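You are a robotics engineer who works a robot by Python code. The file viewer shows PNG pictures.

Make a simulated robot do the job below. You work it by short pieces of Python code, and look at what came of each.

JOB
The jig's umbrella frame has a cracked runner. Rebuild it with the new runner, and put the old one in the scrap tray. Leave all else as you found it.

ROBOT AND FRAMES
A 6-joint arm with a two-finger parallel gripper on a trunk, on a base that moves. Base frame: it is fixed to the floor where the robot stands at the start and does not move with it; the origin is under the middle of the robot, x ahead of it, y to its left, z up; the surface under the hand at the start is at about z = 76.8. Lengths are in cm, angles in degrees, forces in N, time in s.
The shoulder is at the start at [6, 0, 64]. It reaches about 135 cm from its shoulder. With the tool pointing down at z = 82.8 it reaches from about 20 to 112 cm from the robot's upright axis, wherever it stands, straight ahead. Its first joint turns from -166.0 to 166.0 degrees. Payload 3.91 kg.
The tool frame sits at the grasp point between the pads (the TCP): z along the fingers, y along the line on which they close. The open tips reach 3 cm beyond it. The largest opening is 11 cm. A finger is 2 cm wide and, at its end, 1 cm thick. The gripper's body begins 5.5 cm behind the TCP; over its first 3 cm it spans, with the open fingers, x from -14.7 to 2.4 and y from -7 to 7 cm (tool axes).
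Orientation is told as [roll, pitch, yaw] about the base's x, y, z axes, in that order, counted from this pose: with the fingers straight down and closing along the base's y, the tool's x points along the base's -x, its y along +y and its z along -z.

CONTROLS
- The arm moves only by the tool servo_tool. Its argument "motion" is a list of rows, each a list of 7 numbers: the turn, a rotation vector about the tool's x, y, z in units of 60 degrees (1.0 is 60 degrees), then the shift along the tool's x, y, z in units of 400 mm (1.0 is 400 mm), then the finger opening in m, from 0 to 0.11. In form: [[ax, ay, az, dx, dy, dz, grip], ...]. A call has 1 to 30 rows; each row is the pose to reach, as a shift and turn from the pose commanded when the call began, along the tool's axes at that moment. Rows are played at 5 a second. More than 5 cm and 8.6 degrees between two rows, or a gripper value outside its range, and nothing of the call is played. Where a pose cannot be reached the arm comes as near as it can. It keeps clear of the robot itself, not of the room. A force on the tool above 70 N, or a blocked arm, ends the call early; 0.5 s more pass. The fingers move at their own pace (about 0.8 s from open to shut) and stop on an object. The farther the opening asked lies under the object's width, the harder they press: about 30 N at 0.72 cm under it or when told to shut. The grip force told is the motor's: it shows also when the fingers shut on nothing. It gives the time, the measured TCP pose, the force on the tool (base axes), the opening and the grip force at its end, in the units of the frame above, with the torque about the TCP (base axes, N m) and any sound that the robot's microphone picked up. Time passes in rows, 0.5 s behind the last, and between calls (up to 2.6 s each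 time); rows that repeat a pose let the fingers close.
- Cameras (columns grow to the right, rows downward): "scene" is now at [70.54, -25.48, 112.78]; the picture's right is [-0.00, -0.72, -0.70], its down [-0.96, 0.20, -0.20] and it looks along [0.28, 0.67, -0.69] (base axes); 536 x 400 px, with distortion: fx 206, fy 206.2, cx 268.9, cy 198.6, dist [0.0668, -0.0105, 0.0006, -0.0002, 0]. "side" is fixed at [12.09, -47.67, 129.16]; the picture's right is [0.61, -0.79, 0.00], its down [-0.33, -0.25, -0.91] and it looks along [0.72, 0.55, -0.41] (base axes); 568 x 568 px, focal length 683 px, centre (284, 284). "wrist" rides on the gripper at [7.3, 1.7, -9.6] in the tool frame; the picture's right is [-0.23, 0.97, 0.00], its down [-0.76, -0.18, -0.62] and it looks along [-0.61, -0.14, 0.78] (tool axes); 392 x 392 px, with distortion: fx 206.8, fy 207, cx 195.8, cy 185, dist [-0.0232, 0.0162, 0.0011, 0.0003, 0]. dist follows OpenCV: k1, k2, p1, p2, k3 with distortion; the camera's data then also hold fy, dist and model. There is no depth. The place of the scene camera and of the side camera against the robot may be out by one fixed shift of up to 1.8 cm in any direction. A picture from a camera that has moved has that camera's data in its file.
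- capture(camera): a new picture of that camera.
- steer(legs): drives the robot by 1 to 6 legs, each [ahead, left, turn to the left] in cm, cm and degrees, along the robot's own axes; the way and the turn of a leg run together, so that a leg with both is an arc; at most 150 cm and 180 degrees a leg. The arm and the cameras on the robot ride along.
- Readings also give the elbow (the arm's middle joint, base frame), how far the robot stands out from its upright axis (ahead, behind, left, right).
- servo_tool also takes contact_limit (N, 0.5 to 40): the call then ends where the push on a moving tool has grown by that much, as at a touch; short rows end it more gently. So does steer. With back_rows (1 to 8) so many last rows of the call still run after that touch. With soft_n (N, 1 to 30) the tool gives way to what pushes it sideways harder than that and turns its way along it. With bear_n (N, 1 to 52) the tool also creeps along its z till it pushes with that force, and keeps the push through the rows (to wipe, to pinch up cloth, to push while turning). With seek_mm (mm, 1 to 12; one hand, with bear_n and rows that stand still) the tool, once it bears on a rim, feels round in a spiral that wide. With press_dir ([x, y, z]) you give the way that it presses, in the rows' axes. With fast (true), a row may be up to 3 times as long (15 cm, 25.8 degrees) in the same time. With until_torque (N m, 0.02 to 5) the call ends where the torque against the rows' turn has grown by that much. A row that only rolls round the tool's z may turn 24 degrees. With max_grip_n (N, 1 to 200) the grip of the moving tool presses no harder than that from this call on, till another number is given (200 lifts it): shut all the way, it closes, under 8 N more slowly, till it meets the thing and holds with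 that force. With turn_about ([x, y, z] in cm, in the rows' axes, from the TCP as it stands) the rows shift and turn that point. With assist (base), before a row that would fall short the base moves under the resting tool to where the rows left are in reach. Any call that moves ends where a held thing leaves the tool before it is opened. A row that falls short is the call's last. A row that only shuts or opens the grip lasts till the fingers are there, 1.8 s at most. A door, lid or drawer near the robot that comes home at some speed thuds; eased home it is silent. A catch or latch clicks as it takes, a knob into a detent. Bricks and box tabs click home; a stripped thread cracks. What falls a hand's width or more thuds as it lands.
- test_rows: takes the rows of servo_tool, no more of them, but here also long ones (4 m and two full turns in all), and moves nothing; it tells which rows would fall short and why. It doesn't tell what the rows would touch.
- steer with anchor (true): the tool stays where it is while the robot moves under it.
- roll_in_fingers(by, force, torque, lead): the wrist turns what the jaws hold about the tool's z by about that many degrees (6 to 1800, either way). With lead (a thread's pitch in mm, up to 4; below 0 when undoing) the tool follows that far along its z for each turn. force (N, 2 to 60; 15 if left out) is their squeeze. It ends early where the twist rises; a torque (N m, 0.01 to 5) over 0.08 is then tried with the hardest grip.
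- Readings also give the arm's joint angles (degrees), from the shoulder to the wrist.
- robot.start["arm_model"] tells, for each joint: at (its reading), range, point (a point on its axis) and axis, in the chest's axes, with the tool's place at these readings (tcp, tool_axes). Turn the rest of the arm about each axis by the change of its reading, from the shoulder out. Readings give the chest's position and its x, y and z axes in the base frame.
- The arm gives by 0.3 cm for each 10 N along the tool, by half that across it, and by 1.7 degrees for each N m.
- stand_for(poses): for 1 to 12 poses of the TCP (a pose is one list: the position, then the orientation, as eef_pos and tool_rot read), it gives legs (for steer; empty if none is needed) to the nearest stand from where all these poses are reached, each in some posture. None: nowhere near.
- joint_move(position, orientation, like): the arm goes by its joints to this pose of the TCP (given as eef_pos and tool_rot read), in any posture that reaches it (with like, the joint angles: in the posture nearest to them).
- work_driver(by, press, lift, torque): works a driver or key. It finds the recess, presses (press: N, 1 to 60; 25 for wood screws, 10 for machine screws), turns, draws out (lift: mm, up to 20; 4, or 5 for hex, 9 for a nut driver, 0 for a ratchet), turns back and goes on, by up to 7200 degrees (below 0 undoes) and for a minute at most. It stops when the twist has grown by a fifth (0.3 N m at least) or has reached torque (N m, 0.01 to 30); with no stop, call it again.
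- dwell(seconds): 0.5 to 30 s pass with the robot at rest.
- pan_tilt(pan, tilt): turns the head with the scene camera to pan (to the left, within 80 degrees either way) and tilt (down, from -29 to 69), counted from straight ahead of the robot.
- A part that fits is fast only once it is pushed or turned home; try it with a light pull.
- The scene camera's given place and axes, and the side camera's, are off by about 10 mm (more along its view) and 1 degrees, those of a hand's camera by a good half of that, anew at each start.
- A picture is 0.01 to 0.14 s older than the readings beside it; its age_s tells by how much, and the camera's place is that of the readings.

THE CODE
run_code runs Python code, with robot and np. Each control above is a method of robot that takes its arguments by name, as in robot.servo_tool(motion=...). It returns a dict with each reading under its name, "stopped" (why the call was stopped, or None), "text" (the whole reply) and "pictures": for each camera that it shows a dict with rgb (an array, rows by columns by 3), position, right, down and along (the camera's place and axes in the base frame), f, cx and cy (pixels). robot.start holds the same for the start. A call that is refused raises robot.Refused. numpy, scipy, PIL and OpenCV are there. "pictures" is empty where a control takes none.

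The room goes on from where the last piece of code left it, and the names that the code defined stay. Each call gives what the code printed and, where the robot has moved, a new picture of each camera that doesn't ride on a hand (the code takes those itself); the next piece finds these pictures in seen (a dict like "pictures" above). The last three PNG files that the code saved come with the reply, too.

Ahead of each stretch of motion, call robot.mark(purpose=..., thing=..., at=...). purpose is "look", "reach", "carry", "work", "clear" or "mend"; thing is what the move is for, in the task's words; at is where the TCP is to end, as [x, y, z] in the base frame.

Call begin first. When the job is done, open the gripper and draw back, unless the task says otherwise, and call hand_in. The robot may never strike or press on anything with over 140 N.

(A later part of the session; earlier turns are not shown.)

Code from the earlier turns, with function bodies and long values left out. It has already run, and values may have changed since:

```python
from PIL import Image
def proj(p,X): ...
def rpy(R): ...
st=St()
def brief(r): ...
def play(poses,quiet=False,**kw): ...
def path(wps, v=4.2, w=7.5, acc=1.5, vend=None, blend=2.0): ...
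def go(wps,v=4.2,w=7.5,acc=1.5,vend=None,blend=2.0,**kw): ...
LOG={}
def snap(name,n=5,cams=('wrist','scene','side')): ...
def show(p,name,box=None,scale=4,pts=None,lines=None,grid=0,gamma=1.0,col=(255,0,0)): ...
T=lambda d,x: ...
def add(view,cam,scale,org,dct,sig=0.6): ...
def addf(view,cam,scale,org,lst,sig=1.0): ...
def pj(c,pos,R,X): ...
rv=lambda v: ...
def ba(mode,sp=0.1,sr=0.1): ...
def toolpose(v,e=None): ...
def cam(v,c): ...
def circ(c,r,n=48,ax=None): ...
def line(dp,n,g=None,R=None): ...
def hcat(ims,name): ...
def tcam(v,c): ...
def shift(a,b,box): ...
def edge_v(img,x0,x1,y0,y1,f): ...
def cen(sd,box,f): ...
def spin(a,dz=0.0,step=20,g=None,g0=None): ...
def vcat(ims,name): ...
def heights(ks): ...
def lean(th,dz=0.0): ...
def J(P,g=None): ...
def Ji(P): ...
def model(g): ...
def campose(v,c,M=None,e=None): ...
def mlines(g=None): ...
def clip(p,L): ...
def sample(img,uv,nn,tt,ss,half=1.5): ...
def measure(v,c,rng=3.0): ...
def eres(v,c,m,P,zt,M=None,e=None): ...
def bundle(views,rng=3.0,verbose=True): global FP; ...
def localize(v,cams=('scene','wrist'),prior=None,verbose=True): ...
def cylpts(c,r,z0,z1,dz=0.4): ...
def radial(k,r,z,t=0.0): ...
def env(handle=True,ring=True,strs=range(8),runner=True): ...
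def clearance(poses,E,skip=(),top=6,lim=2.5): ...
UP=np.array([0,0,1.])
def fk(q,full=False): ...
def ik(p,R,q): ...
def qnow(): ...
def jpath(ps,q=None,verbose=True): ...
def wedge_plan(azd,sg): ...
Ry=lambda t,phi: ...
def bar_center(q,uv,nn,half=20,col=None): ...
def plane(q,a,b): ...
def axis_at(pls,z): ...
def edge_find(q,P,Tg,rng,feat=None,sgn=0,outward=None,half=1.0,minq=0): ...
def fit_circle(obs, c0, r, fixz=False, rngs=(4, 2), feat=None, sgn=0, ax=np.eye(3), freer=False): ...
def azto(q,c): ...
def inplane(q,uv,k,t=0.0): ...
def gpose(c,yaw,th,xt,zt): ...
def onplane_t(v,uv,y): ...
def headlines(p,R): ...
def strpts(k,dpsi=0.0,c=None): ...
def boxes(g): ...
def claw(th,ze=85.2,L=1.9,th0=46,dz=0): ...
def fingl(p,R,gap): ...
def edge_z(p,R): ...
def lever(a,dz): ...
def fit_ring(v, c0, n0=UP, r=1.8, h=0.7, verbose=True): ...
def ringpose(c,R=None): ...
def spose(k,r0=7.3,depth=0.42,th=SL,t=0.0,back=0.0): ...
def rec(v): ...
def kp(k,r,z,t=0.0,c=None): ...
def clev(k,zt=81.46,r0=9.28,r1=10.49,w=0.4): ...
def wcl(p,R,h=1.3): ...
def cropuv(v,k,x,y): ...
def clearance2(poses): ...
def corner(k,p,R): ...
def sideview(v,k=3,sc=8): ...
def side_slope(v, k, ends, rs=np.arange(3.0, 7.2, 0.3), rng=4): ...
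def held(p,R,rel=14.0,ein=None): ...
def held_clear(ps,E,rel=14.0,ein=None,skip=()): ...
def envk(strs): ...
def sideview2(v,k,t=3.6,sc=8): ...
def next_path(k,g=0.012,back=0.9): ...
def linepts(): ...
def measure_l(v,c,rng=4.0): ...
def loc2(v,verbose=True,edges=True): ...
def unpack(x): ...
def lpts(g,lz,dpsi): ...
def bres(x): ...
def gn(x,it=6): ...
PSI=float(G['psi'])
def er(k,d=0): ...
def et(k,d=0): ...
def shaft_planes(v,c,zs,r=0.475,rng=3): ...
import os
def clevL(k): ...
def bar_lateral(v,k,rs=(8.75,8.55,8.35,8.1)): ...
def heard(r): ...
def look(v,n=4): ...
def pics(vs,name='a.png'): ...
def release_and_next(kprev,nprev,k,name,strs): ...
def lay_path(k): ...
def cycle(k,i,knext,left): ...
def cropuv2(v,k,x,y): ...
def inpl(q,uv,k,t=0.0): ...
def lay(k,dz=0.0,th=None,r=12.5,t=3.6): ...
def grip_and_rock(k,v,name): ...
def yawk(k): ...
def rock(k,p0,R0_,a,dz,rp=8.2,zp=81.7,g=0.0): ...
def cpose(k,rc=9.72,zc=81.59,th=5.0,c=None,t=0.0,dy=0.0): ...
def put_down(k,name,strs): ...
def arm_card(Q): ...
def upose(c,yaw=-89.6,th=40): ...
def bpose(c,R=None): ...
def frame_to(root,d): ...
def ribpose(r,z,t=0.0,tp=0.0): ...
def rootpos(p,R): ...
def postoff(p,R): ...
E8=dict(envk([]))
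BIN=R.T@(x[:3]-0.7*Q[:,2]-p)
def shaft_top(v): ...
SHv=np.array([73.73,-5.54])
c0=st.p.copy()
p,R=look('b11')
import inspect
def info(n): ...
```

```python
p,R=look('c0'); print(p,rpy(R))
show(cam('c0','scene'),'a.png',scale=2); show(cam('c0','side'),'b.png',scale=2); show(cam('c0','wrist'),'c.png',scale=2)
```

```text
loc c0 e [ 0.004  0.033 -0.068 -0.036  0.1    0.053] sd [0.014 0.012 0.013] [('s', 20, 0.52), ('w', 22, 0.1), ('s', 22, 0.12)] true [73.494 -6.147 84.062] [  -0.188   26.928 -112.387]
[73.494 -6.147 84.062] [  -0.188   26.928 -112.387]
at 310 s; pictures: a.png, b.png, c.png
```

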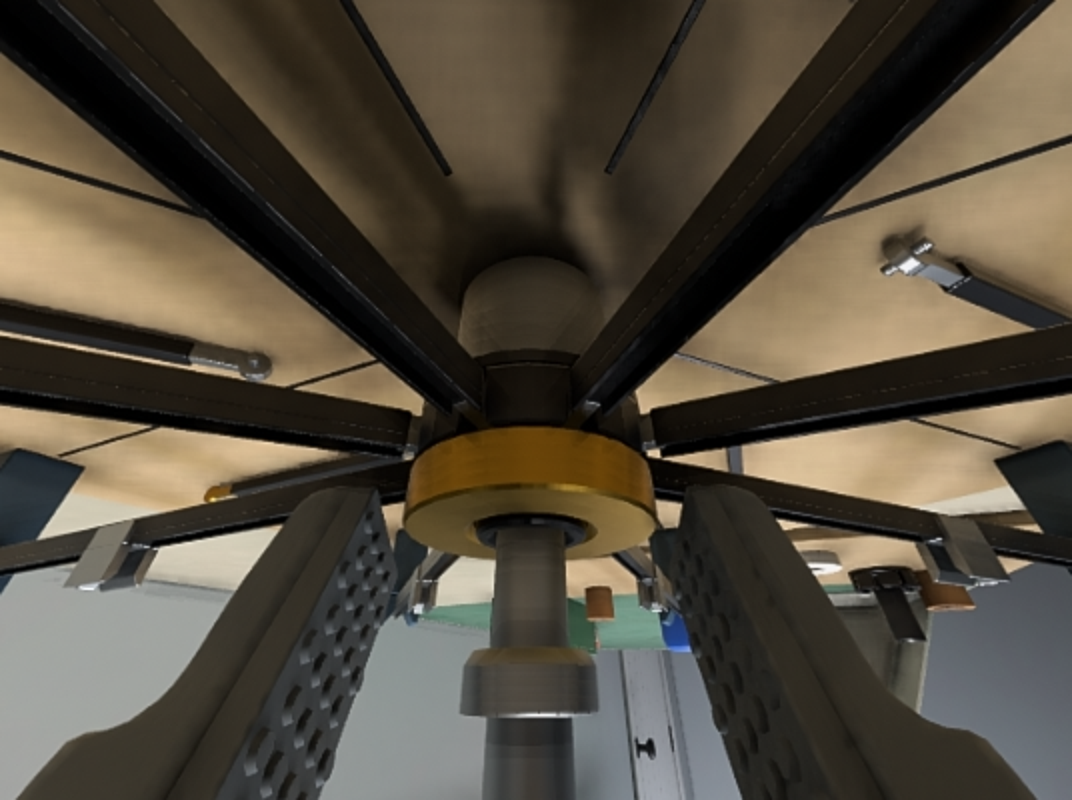

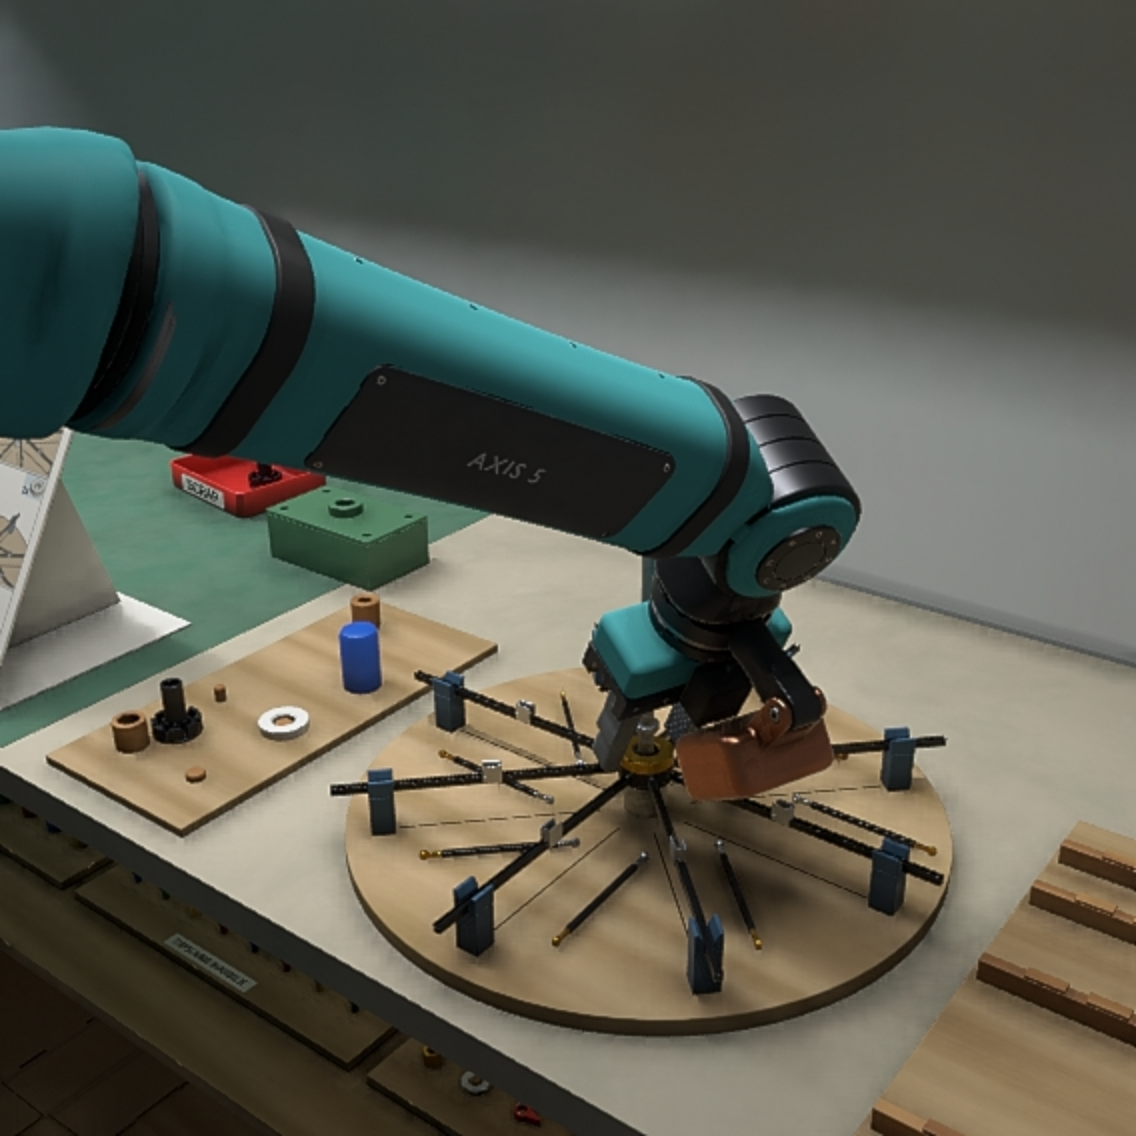

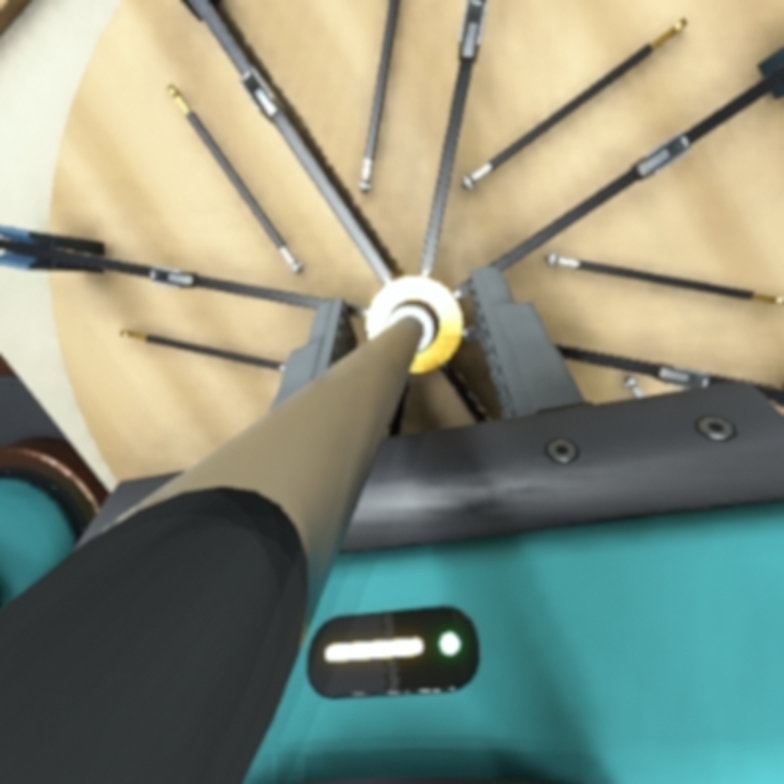

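```python
def runner_lines(c,az,z0=76.8,R=np.eye(3)):
    L=[]
    a=np.radians(np.arange(0,361,10))
    for r,z in((1.75,0),(1.75,1.3),(0.8,4.05),(0.6,4.05)):
        L.append(np.c_[r*np.cos(a),r*np.sin(a),0*a+z])
    for k in range(8):
        e=np.array([np.cos(np.radians(az+45*k)),np.sin(np.radians(az+45*k)),0]); t=np.array([-e[1],e[0],0])
        L.append(np.array([e*0.85+UP*1.3,e*1.75+UP*1.3,e*1.75+UP*0.3]))
    return [np.r_[c,z0]+l@R.T for l in L]
NR=np.array([61.59,27.24])
ims=[]
for v,c in(('b4','scene'),('b5','scene'),('b4','wrist'),('b5','wrist')):
    q=cam(v,c); uv=proj(q,np.array([np.r_[NR,78.5]]))[0]; print(v,c,uv,q['position'])
    h=50 if c=='scene' else 35
    box=(uv[0]-h,uv[1]-h,uv[0]+h,uv[1]+h)
    ims.append([show(q,None,box=box,scale=400/h,gamma=0.5,grid=10),show(q,None,box=box,scale=400/h,gamma=0.5,lines=runner_lines(NR,-108))])
vcat([hcat(ims[0],'t.png') or Image.open('t.png').copy(),hcat(ims[1],'t.png') or Image.open('t.png').copy()],'a.png')
vcat([hcat(ims[2],'t.png') or Image.open('t.png').copy(),hcat(ims[3],'t.png') or Image.open('t.png').copy()],'b.png')
os.remove('t.png')
```

```text
b4 scene [256.256 319.987] [56.068 15.696 79.345]
b5 scene [257.774 295.224] [56.119 15.782 80.434]
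b4 wrist [193.71   58.831] [60.038 21.86  92.867]
b5 wrist [195.477  67.28 ] [60.114 21.87  93.987]
at 310 s; pictures: a.png, b.png
```

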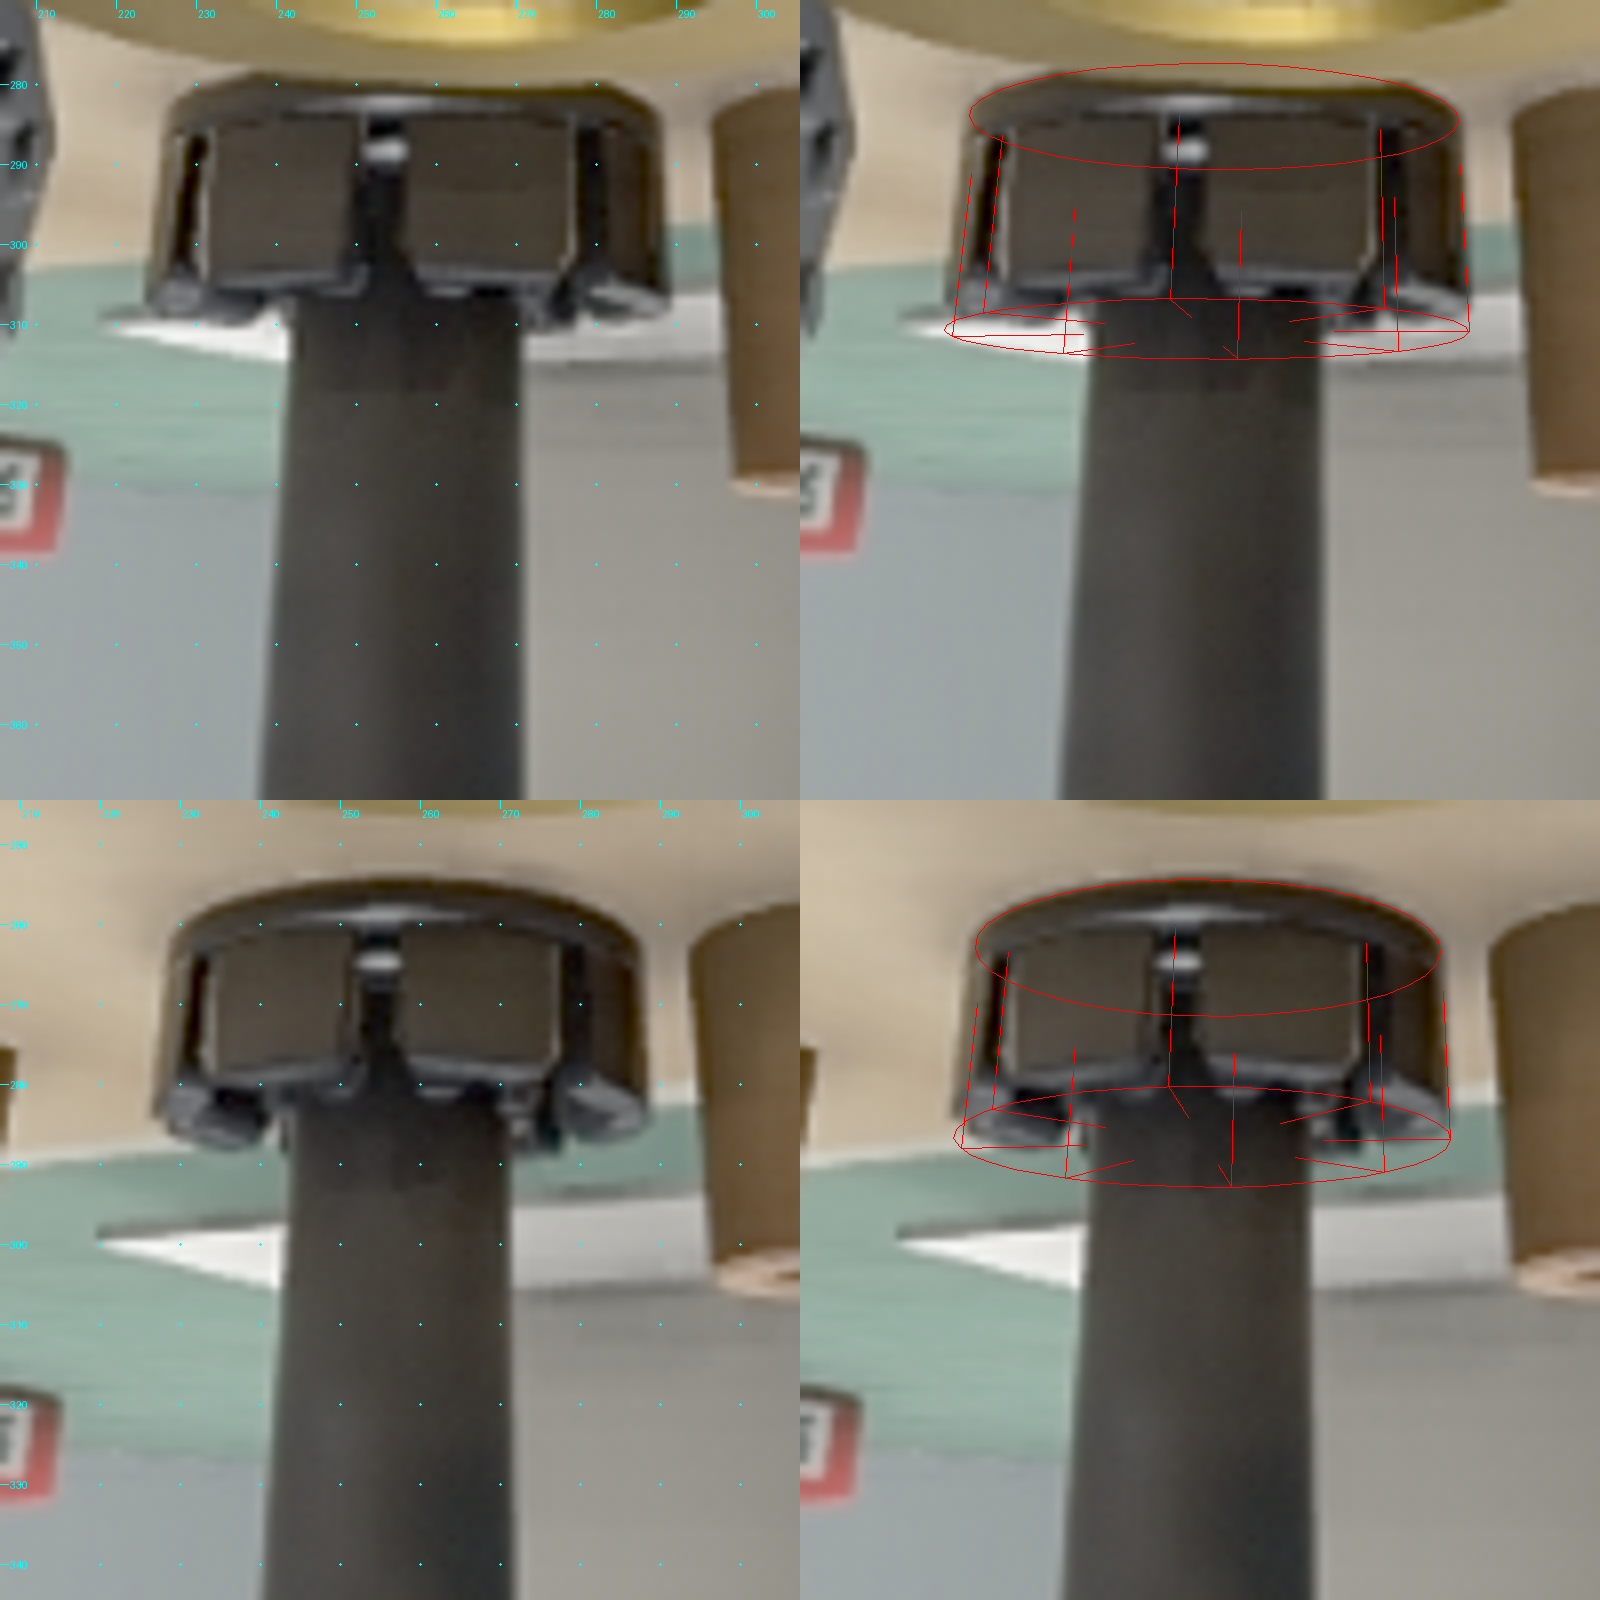

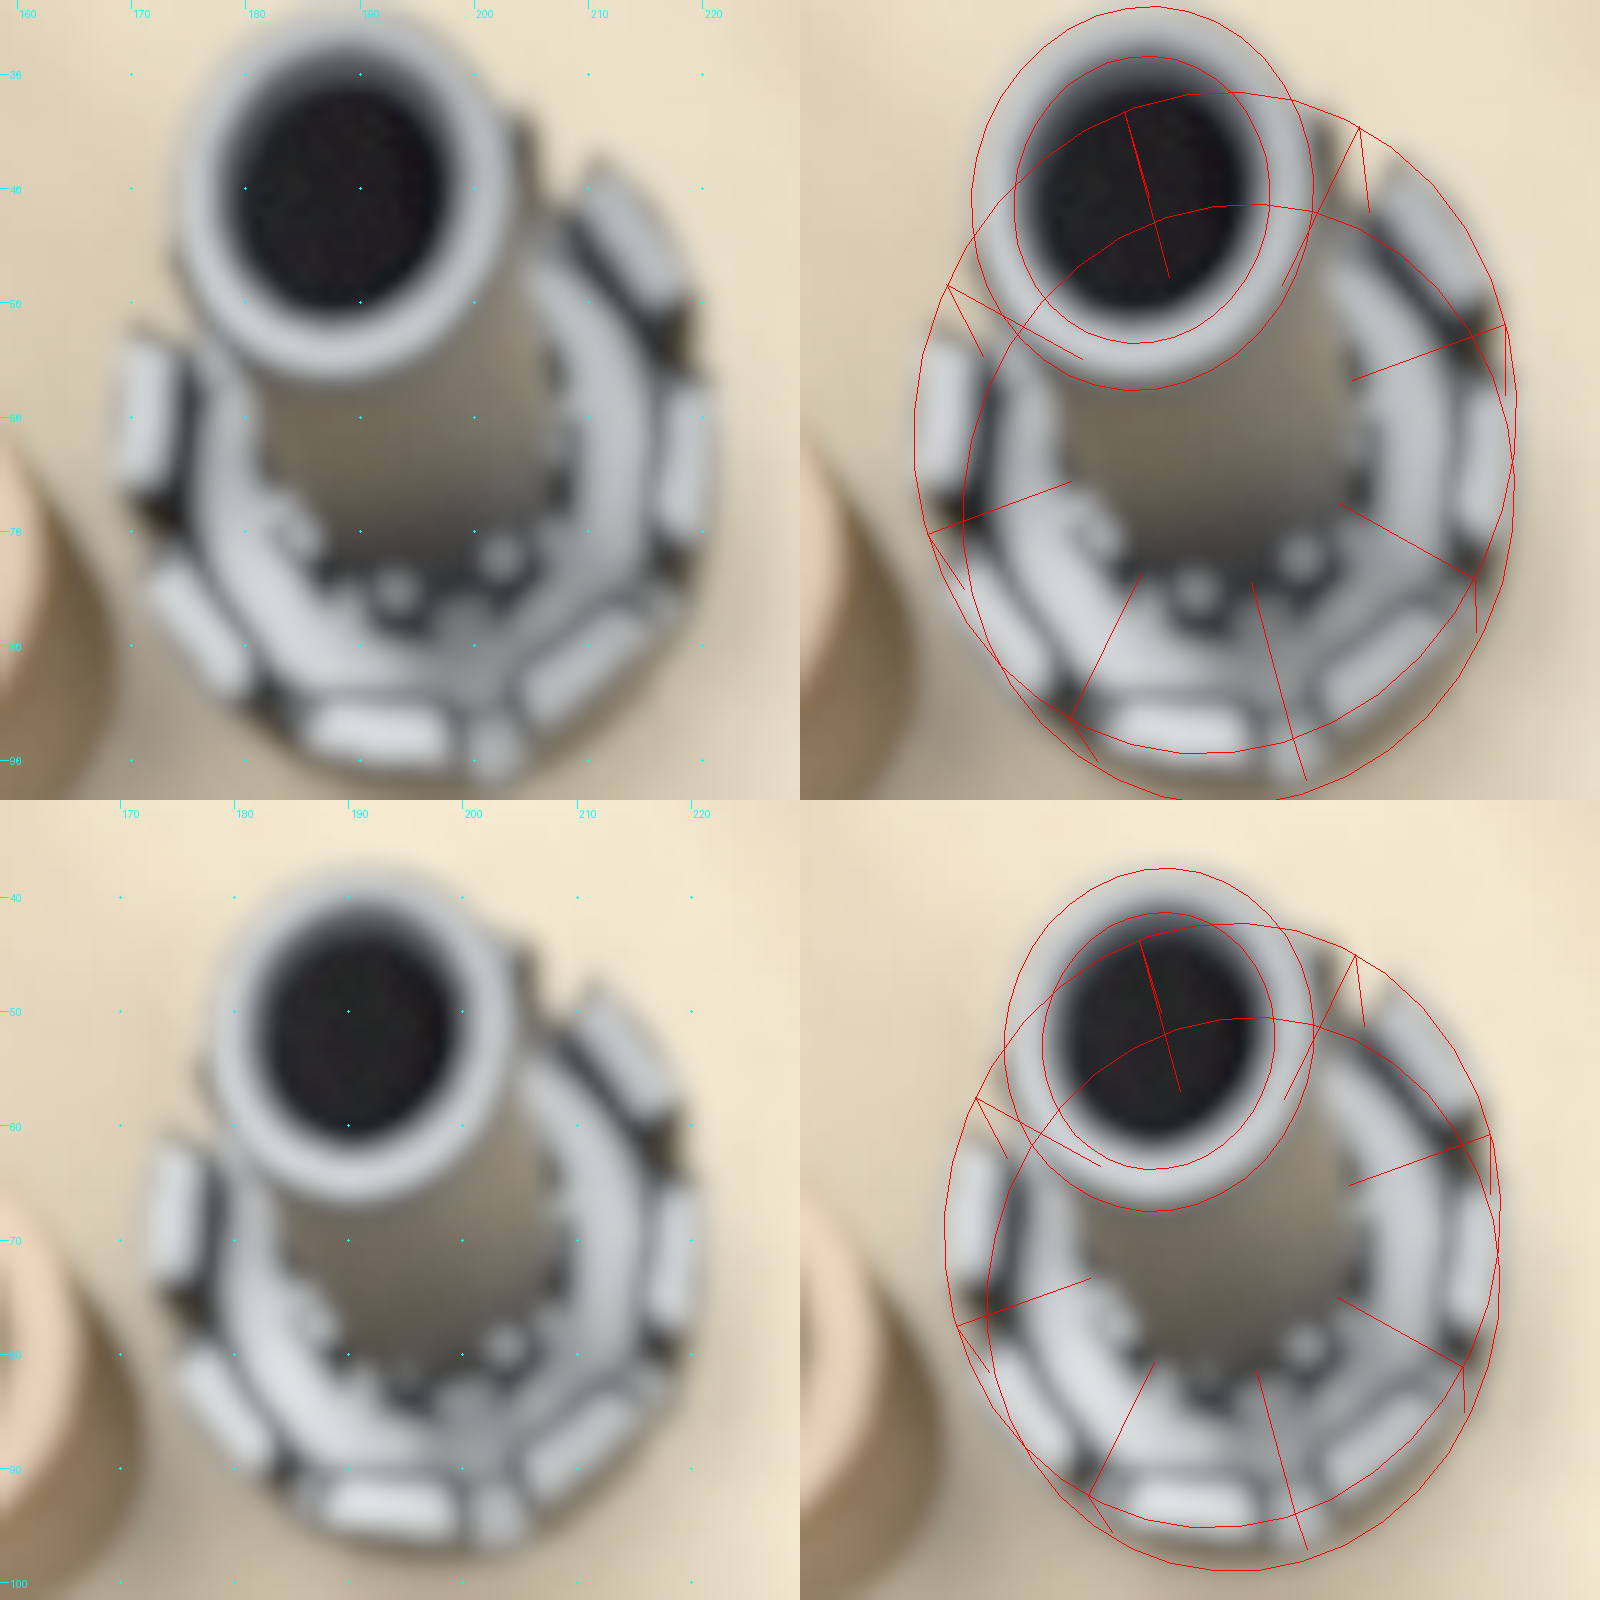

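```python
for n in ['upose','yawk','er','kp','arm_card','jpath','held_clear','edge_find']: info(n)
print({k:(v.min(0).round(1),v.max(0).round(1)) for k,v in E8.items()})
for v in ['u0','u1','u2','u3']:
    p,R=toolpose(v); print(v,p,rpy(R),LOG[v]['gap'],LOG[v]['q'])
pics(['u0','u1','u2'])
```

```text
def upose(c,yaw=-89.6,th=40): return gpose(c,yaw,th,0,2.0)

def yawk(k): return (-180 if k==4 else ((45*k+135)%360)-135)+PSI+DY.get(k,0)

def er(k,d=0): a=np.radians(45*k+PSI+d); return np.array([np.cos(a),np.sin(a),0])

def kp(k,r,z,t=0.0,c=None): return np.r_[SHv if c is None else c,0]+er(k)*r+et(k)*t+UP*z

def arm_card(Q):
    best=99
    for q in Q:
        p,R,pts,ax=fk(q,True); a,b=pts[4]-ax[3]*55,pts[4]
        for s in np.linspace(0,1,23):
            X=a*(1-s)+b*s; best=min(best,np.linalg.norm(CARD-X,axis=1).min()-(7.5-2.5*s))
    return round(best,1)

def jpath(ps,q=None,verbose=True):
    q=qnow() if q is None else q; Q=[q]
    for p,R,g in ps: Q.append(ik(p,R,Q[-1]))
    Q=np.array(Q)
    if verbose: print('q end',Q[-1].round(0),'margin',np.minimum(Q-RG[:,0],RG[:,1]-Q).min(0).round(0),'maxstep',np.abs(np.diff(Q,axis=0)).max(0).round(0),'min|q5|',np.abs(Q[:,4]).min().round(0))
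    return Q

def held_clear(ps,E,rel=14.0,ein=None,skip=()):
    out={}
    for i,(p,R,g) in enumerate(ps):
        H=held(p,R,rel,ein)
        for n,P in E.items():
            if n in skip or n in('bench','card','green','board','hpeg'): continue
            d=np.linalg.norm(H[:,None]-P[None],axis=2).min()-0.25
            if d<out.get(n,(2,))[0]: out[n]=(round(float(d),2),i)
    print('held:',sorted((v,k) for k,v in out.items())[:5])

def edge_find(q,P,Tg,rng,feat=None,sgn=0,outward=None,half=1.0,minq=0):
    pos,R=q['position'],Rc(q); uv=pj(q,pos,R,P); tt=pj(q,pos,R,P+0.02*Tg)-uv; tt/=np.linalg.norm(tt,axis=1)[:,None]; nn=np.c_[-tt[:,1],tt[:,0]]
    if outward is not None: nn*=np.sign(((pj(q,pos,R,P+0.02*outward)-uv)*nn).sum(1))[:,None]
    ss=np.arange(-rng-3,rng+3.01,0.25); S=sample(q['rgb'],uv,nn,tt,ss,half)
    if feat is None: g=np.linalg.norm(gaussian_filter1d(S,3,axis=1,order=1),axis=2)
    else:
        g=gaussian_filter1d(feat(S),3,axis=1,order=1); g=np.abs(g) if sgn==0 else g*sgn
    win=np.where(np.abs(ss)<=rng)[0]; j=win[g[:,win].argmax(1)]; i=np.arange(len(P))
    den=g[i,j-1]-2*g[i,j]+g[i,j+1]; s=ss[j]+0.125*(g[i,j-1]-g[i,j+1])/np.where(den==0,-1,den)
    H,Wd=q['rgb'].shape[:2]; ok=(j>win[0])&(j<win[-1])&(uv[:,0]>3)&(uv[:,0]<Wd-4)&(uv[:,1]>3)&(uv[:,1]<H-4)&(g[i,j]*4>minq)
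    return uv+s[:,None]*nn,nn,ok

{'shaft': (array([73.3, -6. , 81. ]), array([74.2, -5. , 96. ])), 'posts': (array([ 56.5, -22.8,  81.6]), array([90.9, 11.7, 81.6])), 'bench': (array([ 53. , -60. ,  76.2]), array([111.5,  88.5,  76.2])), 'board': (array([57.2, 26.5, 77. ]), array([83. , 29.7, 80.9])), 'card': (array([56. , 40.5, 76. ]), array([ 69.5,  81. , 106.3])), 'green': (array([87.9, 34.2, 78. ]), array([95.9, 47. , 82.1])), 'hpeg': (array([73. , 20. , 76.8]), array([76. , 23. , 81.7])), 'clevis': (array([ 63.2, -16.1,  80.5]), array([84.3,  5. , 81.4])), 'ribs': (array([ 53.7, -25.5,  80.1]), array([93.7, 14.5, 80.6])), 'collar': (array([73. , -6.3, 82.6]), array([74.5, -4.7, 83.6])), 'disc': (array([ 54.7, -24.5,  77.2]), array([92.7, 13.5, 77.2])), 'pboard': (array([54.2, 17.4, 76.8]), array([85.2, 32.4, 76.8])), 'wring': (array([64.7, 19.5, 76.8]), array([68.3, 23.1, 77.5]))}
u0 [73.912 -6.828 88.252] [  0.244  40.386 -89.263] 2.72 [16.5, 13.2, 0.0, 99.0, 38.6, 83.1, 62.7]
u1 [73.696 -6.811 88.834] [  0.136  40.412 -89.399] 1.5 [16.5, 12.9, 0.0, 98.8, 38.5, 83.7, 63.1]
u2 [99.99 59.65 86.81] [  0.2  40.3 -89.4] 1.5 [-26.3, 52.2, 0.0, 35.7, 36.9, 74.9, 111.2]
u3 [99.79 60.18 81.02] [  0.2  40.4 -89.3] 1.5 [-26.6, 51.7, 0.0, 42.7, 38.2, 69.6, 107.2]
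at 310 s; pictures: a.png
```

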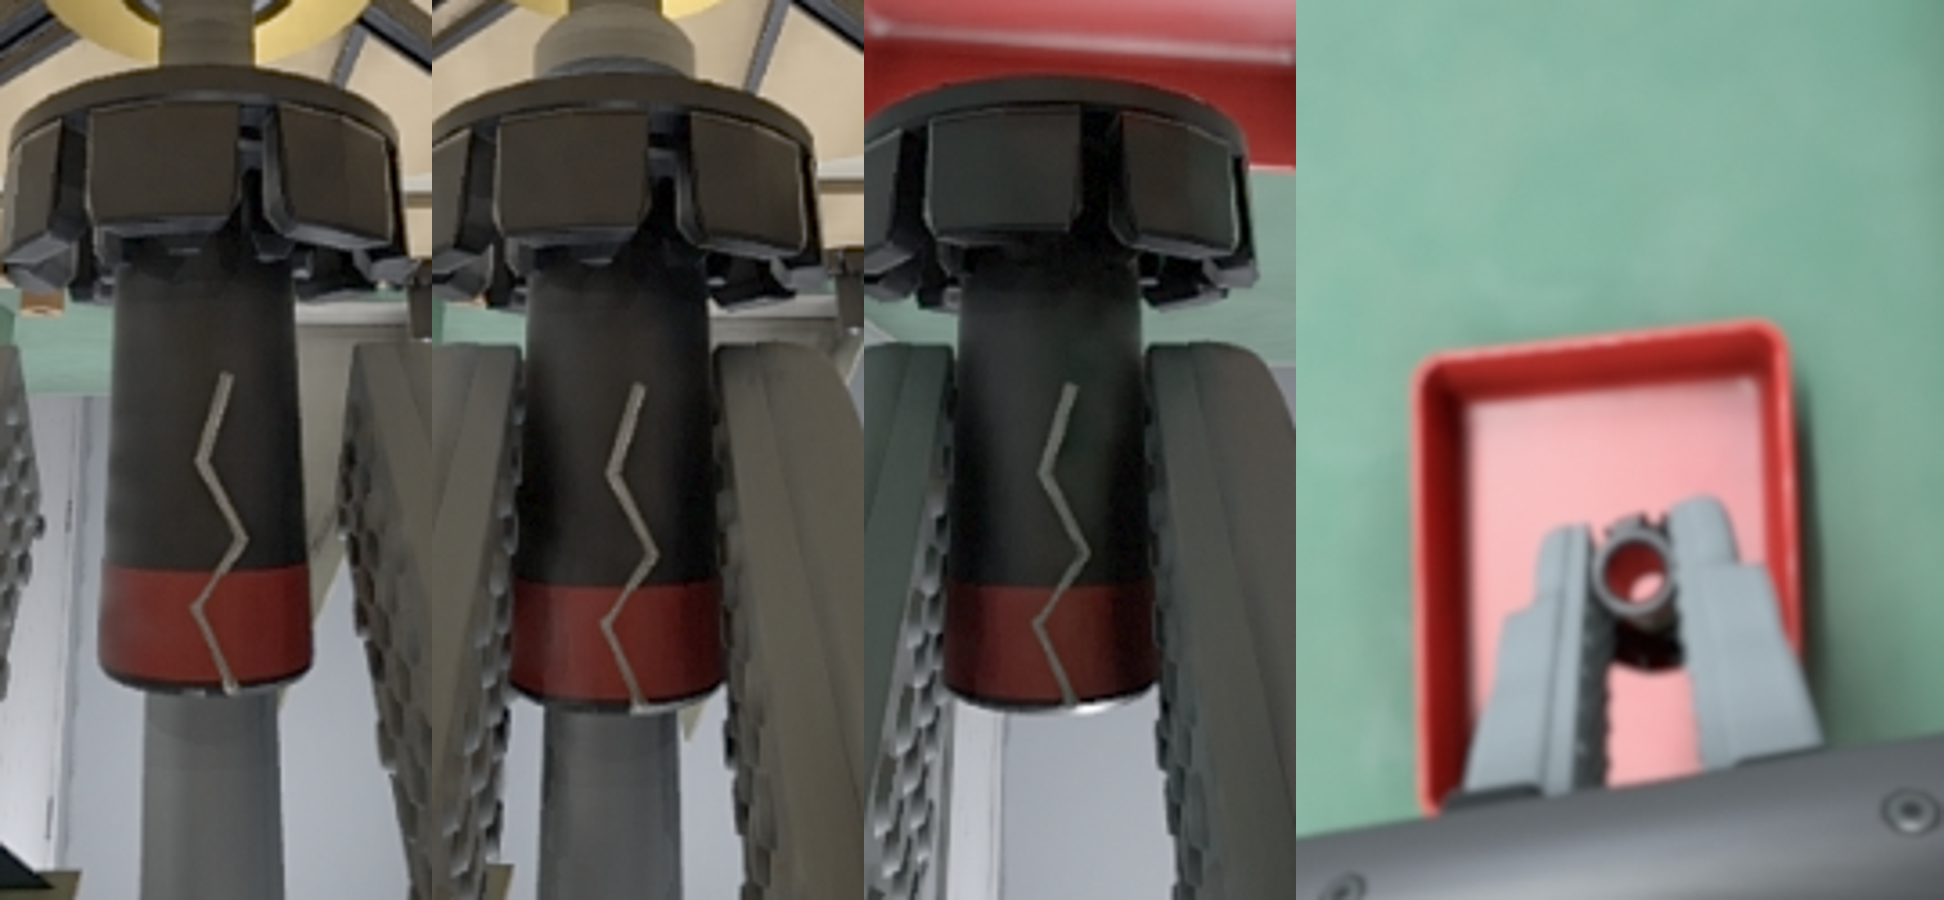

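```python
YN=-109.5
def npose(c,yaw=YN,th=28): return gpose(c,yaw,th,0,2.2)
pN,RNn=npose(np.r_[NR,80.4])
E9=dict(E8); E9['brass']=cylpts(SHv,1.8,80.9,81.6); E9['cup']=cylpts(np.array([58.5,28.4]),1.3,76.8,78.9)
E9['nrun']=np.vstack([cylpts(NR,0.8,78,80.85),cylpts(NR,1.75,76.8,78.1)]); E9.pop('board')
E9['cup5']=E8['board'][E8['board'][:,0]>75]
fw=np.array([np.cos(np.radians(67.6)),np.sin(np.radians(67.6)),0]); lf=np.array([-fw[1],fw[0],0])
p0=st.p.copy()
wps=[(p0+UP*4.5,st.R,0.044),(p0+UP*6-fw*4,st.R,0.044),(p0+UP*6-fw*3.0+lf*11,st.R,0.04),(pN+UP*6.5-fw*4,RNn,0.028),(pN+UP*4.0,RNn,0.026),(pN+UP*2.2,RNn,0.026)]
ps=path(wps,v=4.2,acc=1.2,vend=0.7,blend=3.0); print(len(ps))
ps_f=path(wps,v=0.7,acc=1.2,vend=0.7,blend=3.0)
clearance(ps_f,E9,top=10); clearance([(pN,RNn,0.026)],E9,top=8); Q=jpath(ps); print(arm_card(Q))
```

```text
18
clear: [((0.17, 0), ('wcam', 'shaft')), ((0.4, 0), ('f+', 'brass')), ((0.4, 0), ('f-', 'brass')), ((0.59, 2), ('body', 'shaft')), ((0.83, 77), ('f+', 'nrun')), ((0.83, 77), ('f-', 'nrun')), ((0.9, 0), ('f+', 'ribs')), ((0.91, 0), ('f-', 'ribs')), ((1.13, 0), ('wbr', 'shaft')), ((1.4, 0), ('f+', 'collar'))]
clear: [((0.32, 0), ('f-', 'cup')), ((0.5, 0), ('f+', 'nrun')), ((0.5, 0), ('f-', 'nrun')), ((1.44, 0), ('F+', 'nrun')), ((1.44, 0), ('F-', 'nrun')), ((2.43, 0), ('f-', 'pboard')), ((2.44, 0), ('f+', 'pboard'))]
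q end [-18.  -1. 118.  30.  49. 111.] margin [146.  78.  29. 134.  45.  60.] maxstep [4. 4. 4. 0. 2. 4.] min|q5| 49.0
20.0
at 310 s; pictures: none, as the robot has not moved
```

```python
robot.mark(purpose='reach',thing='new runner',at=[float(x) for x in pN])
r=play(ps)
snap('n0')
ims=[]
for c in('scene','wrist'):
    q=cam('n0',c); uv=proj(q,np.array([np.r_[NR,79]]))[0]; h=100 if c=='scene' else 50
    box=(uv[0]-h,uv[1]-h,uv[0]+h,uv[1]+h); ims.append(show(q,None,box=box,scale=450/h,gamma=0.6,lines=runner_lines(NR,-109.5),grid=20))
hcat(ims,'a.png')
```

```text
t 314.8 pos [61.31, 26.19, 84.59] rot [0.0, 27.7, -109.5] F [0.7, 0.2, -0.1] T [0.02, 0.02, -0.01] gap 2.62 gf 0.0 stop None
   | joints allow a turn about the tool's z of: [60.0, -280.0]
at 315 s; pictures: scene, side, a.png
```

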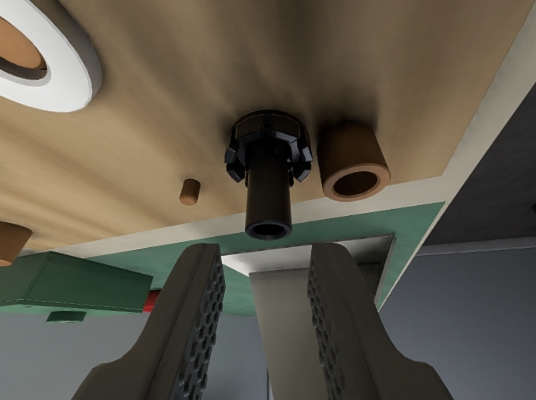

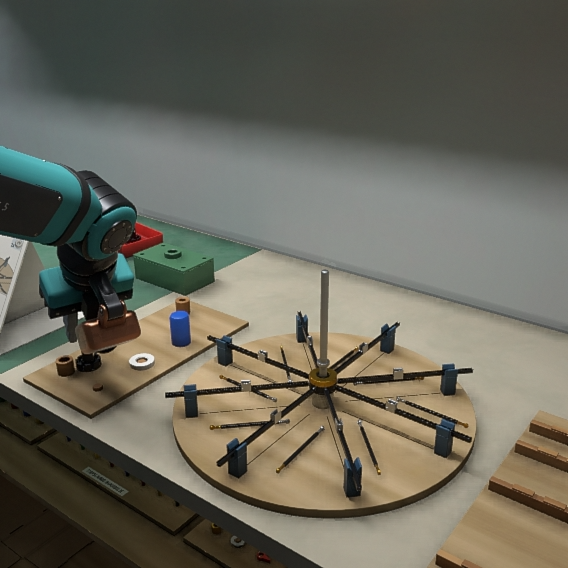

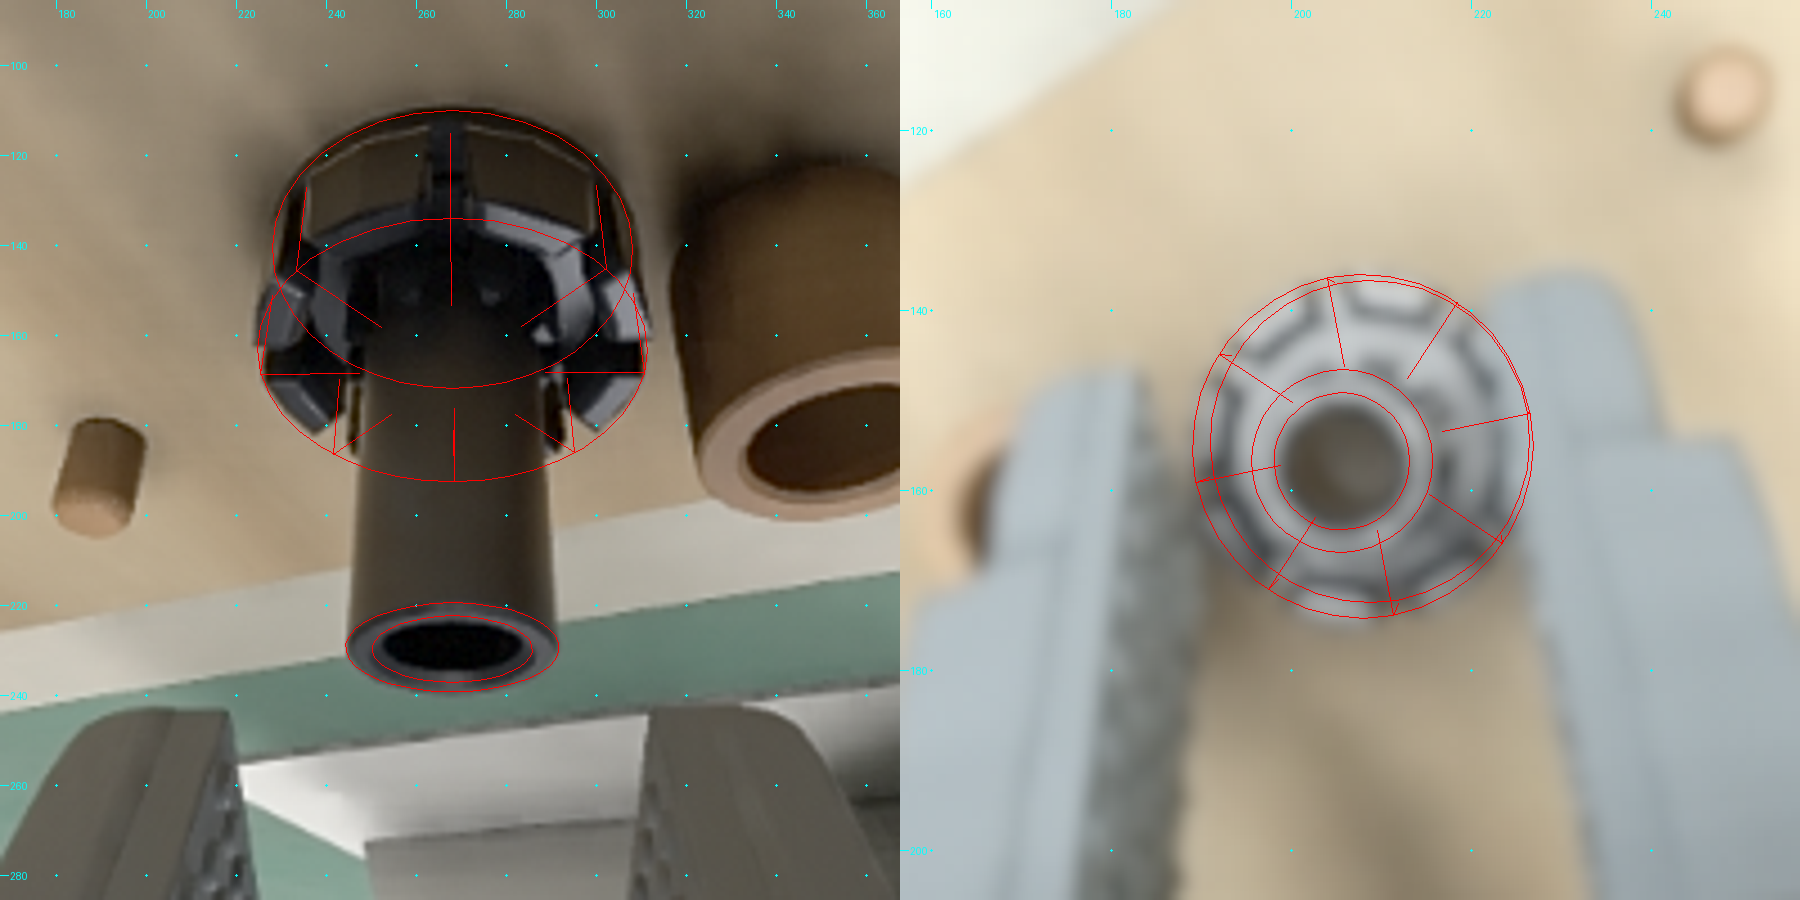

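```python
ps=path([(pN,RNn,0.026)],v=1.2,acc=0.6,vend=0.4)
r=play(ps,contact_limit=6)
if not r['stopped']:
    r=play([(pN,RNn,0.0)],max_grip_n=200)
    snap('n1'); pics(['n0','n1'])
```

```text
t 316.5 pos [61.25, 26.36, 82.41] rot [0.0, 27.7, -109.5] F [0.6, -0.6, 0.5] T [-0.01, -0.01, 0.01] gap 2.62 gf 0.1 stop None
   | joints allow a turn about the tool's z of: [60.0, -280.0]
t 317.1 pos [61.34, 26.2, 82.38] rot [0.1, 28.2, -109.4] F [-1.2, 0.2, 1.3] T [0.0, -0.01, 0.02] gap 1.49 gf 29.9 stop None
   | mean force: [0.23, -0.05, 0.8]
   | joints allow a turn about the tool's z of: [60.0, -280.0]
at 317 s; pictures: scene, side, a.png
```

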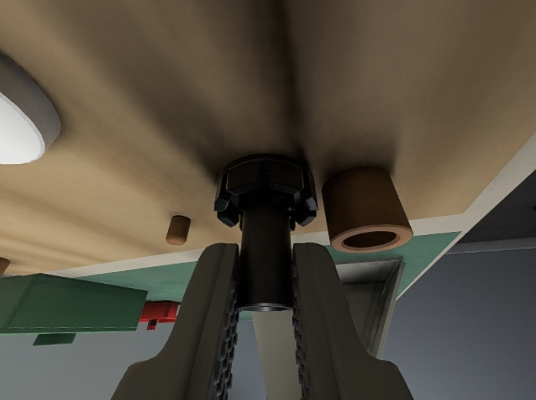

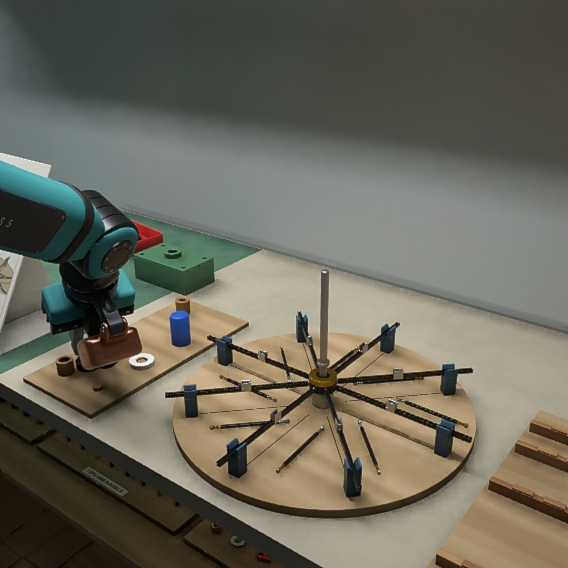

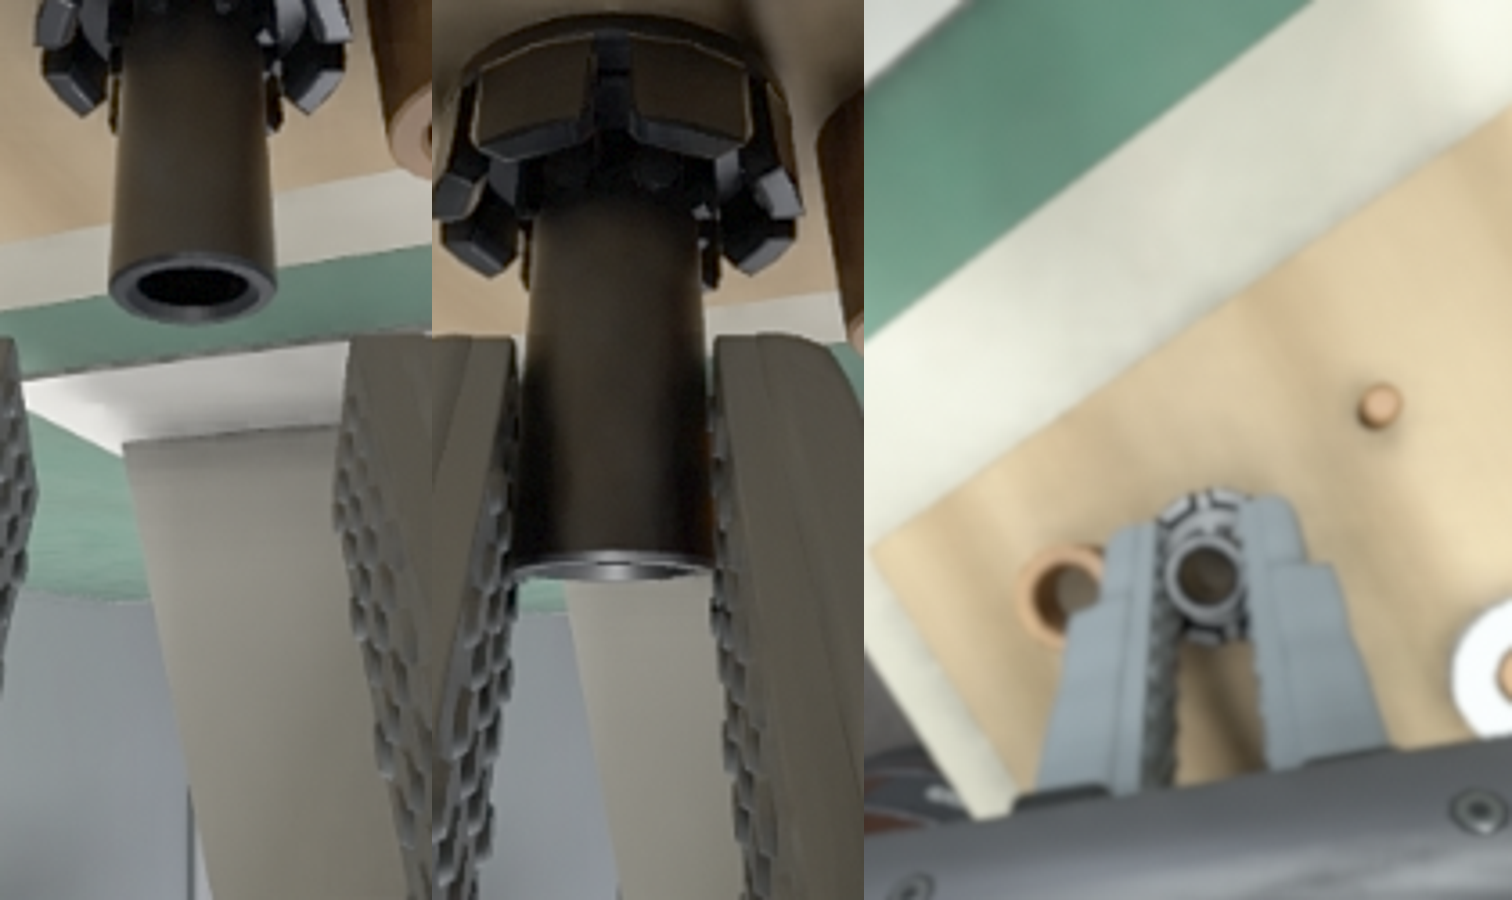

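```python
YP=-90+PSI
pT,RT=npose(np.r_[SHv,96.0+0.7+3.6],YP)
wps=[(pN+UP*3.5,RNn,0),(pN+UP*15+np.array([2,-4,0]),RNn,0),(pT+UP*2.6+np.array([-3,9,0]),RT,0),(pT+UP*2.0,RT,0),(pT,RT,0)]
ps=path(wps,v=4.2,acc=1.0,vend=0.6,blend=3.5); print(len(ps))
E10={k:v for k,v in E9.items() if k!='nrun'}
pf=path(wps,v=0.7,blend=3.5)
clearance([(p,R,0.015) for p,R,g in pf],E10); Q=jpath(ps); print(arm_card(Q))
NB=RNn.T@(np.r_[NR,76.8]-pN); print(NB)
B=np.array([p+R@NB for p,R,g in pf]); d=np.linalg.norm(B[:,:2]-SHv,axis=1); print(B[d<3,2].min())
robot.mark(purpose='carry',thing='new runner',at=[float(x) for x in pT-UP*13.15])
r=play(ps)
p,R=look('n2')
show(cam('n2','scene'),'a.png',scale=2.5,gamma=0.6,lines=runner_lines((p+R@NB)[:2],YP,(p+R@NB)[2])+[circ(np.r_[SHv,96],0.49)])
show(cam('n2','wrist'),'b.png',box=(140,90,270,220),scale=7,lines=runner_lines((p+R@NB)[:2],YP,(p+R@NB)[2])[2:4]+[circ(np.r_[SHv,96],0.33)])
print(p+R@NB)
```

```text
18
clear: [((0.96, 0), ('f-', 'cup'))]
q end [14. 10. 86. 27. 91. 75.] margin [146.  81.  28. 133.  22.  59.] maxstep [4. 2. 4. 1. 5. 6.] min|q5| 47.0
19.7
[-1.69   0.     5.379]
96.69999999999999
t 321.6 pos [73.91, -6.57, 102.33] rot [-0.1, 27.9, -90.0] F [0.2, 0.2, -0.5] T [-0.02, 0.03, 0.04] gap 1.49 gf 30.1 stop None
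   | joints allow a turn about the tool's z of: [90.0, -240.0]
loc n2 e [-0.03  -0.005  0.049  0.119  0.173  0.117] sd [0.049 0.029 0.013] [('s', 85, 0.08), ('w', 104, 0.15)] true [ 73.88   -6.575 102.379] [ -0.296  28.019 -89.975]
[73.852 -5.541 96.837]
at 322 s; pictures: scene, side, a.png, b.png
```

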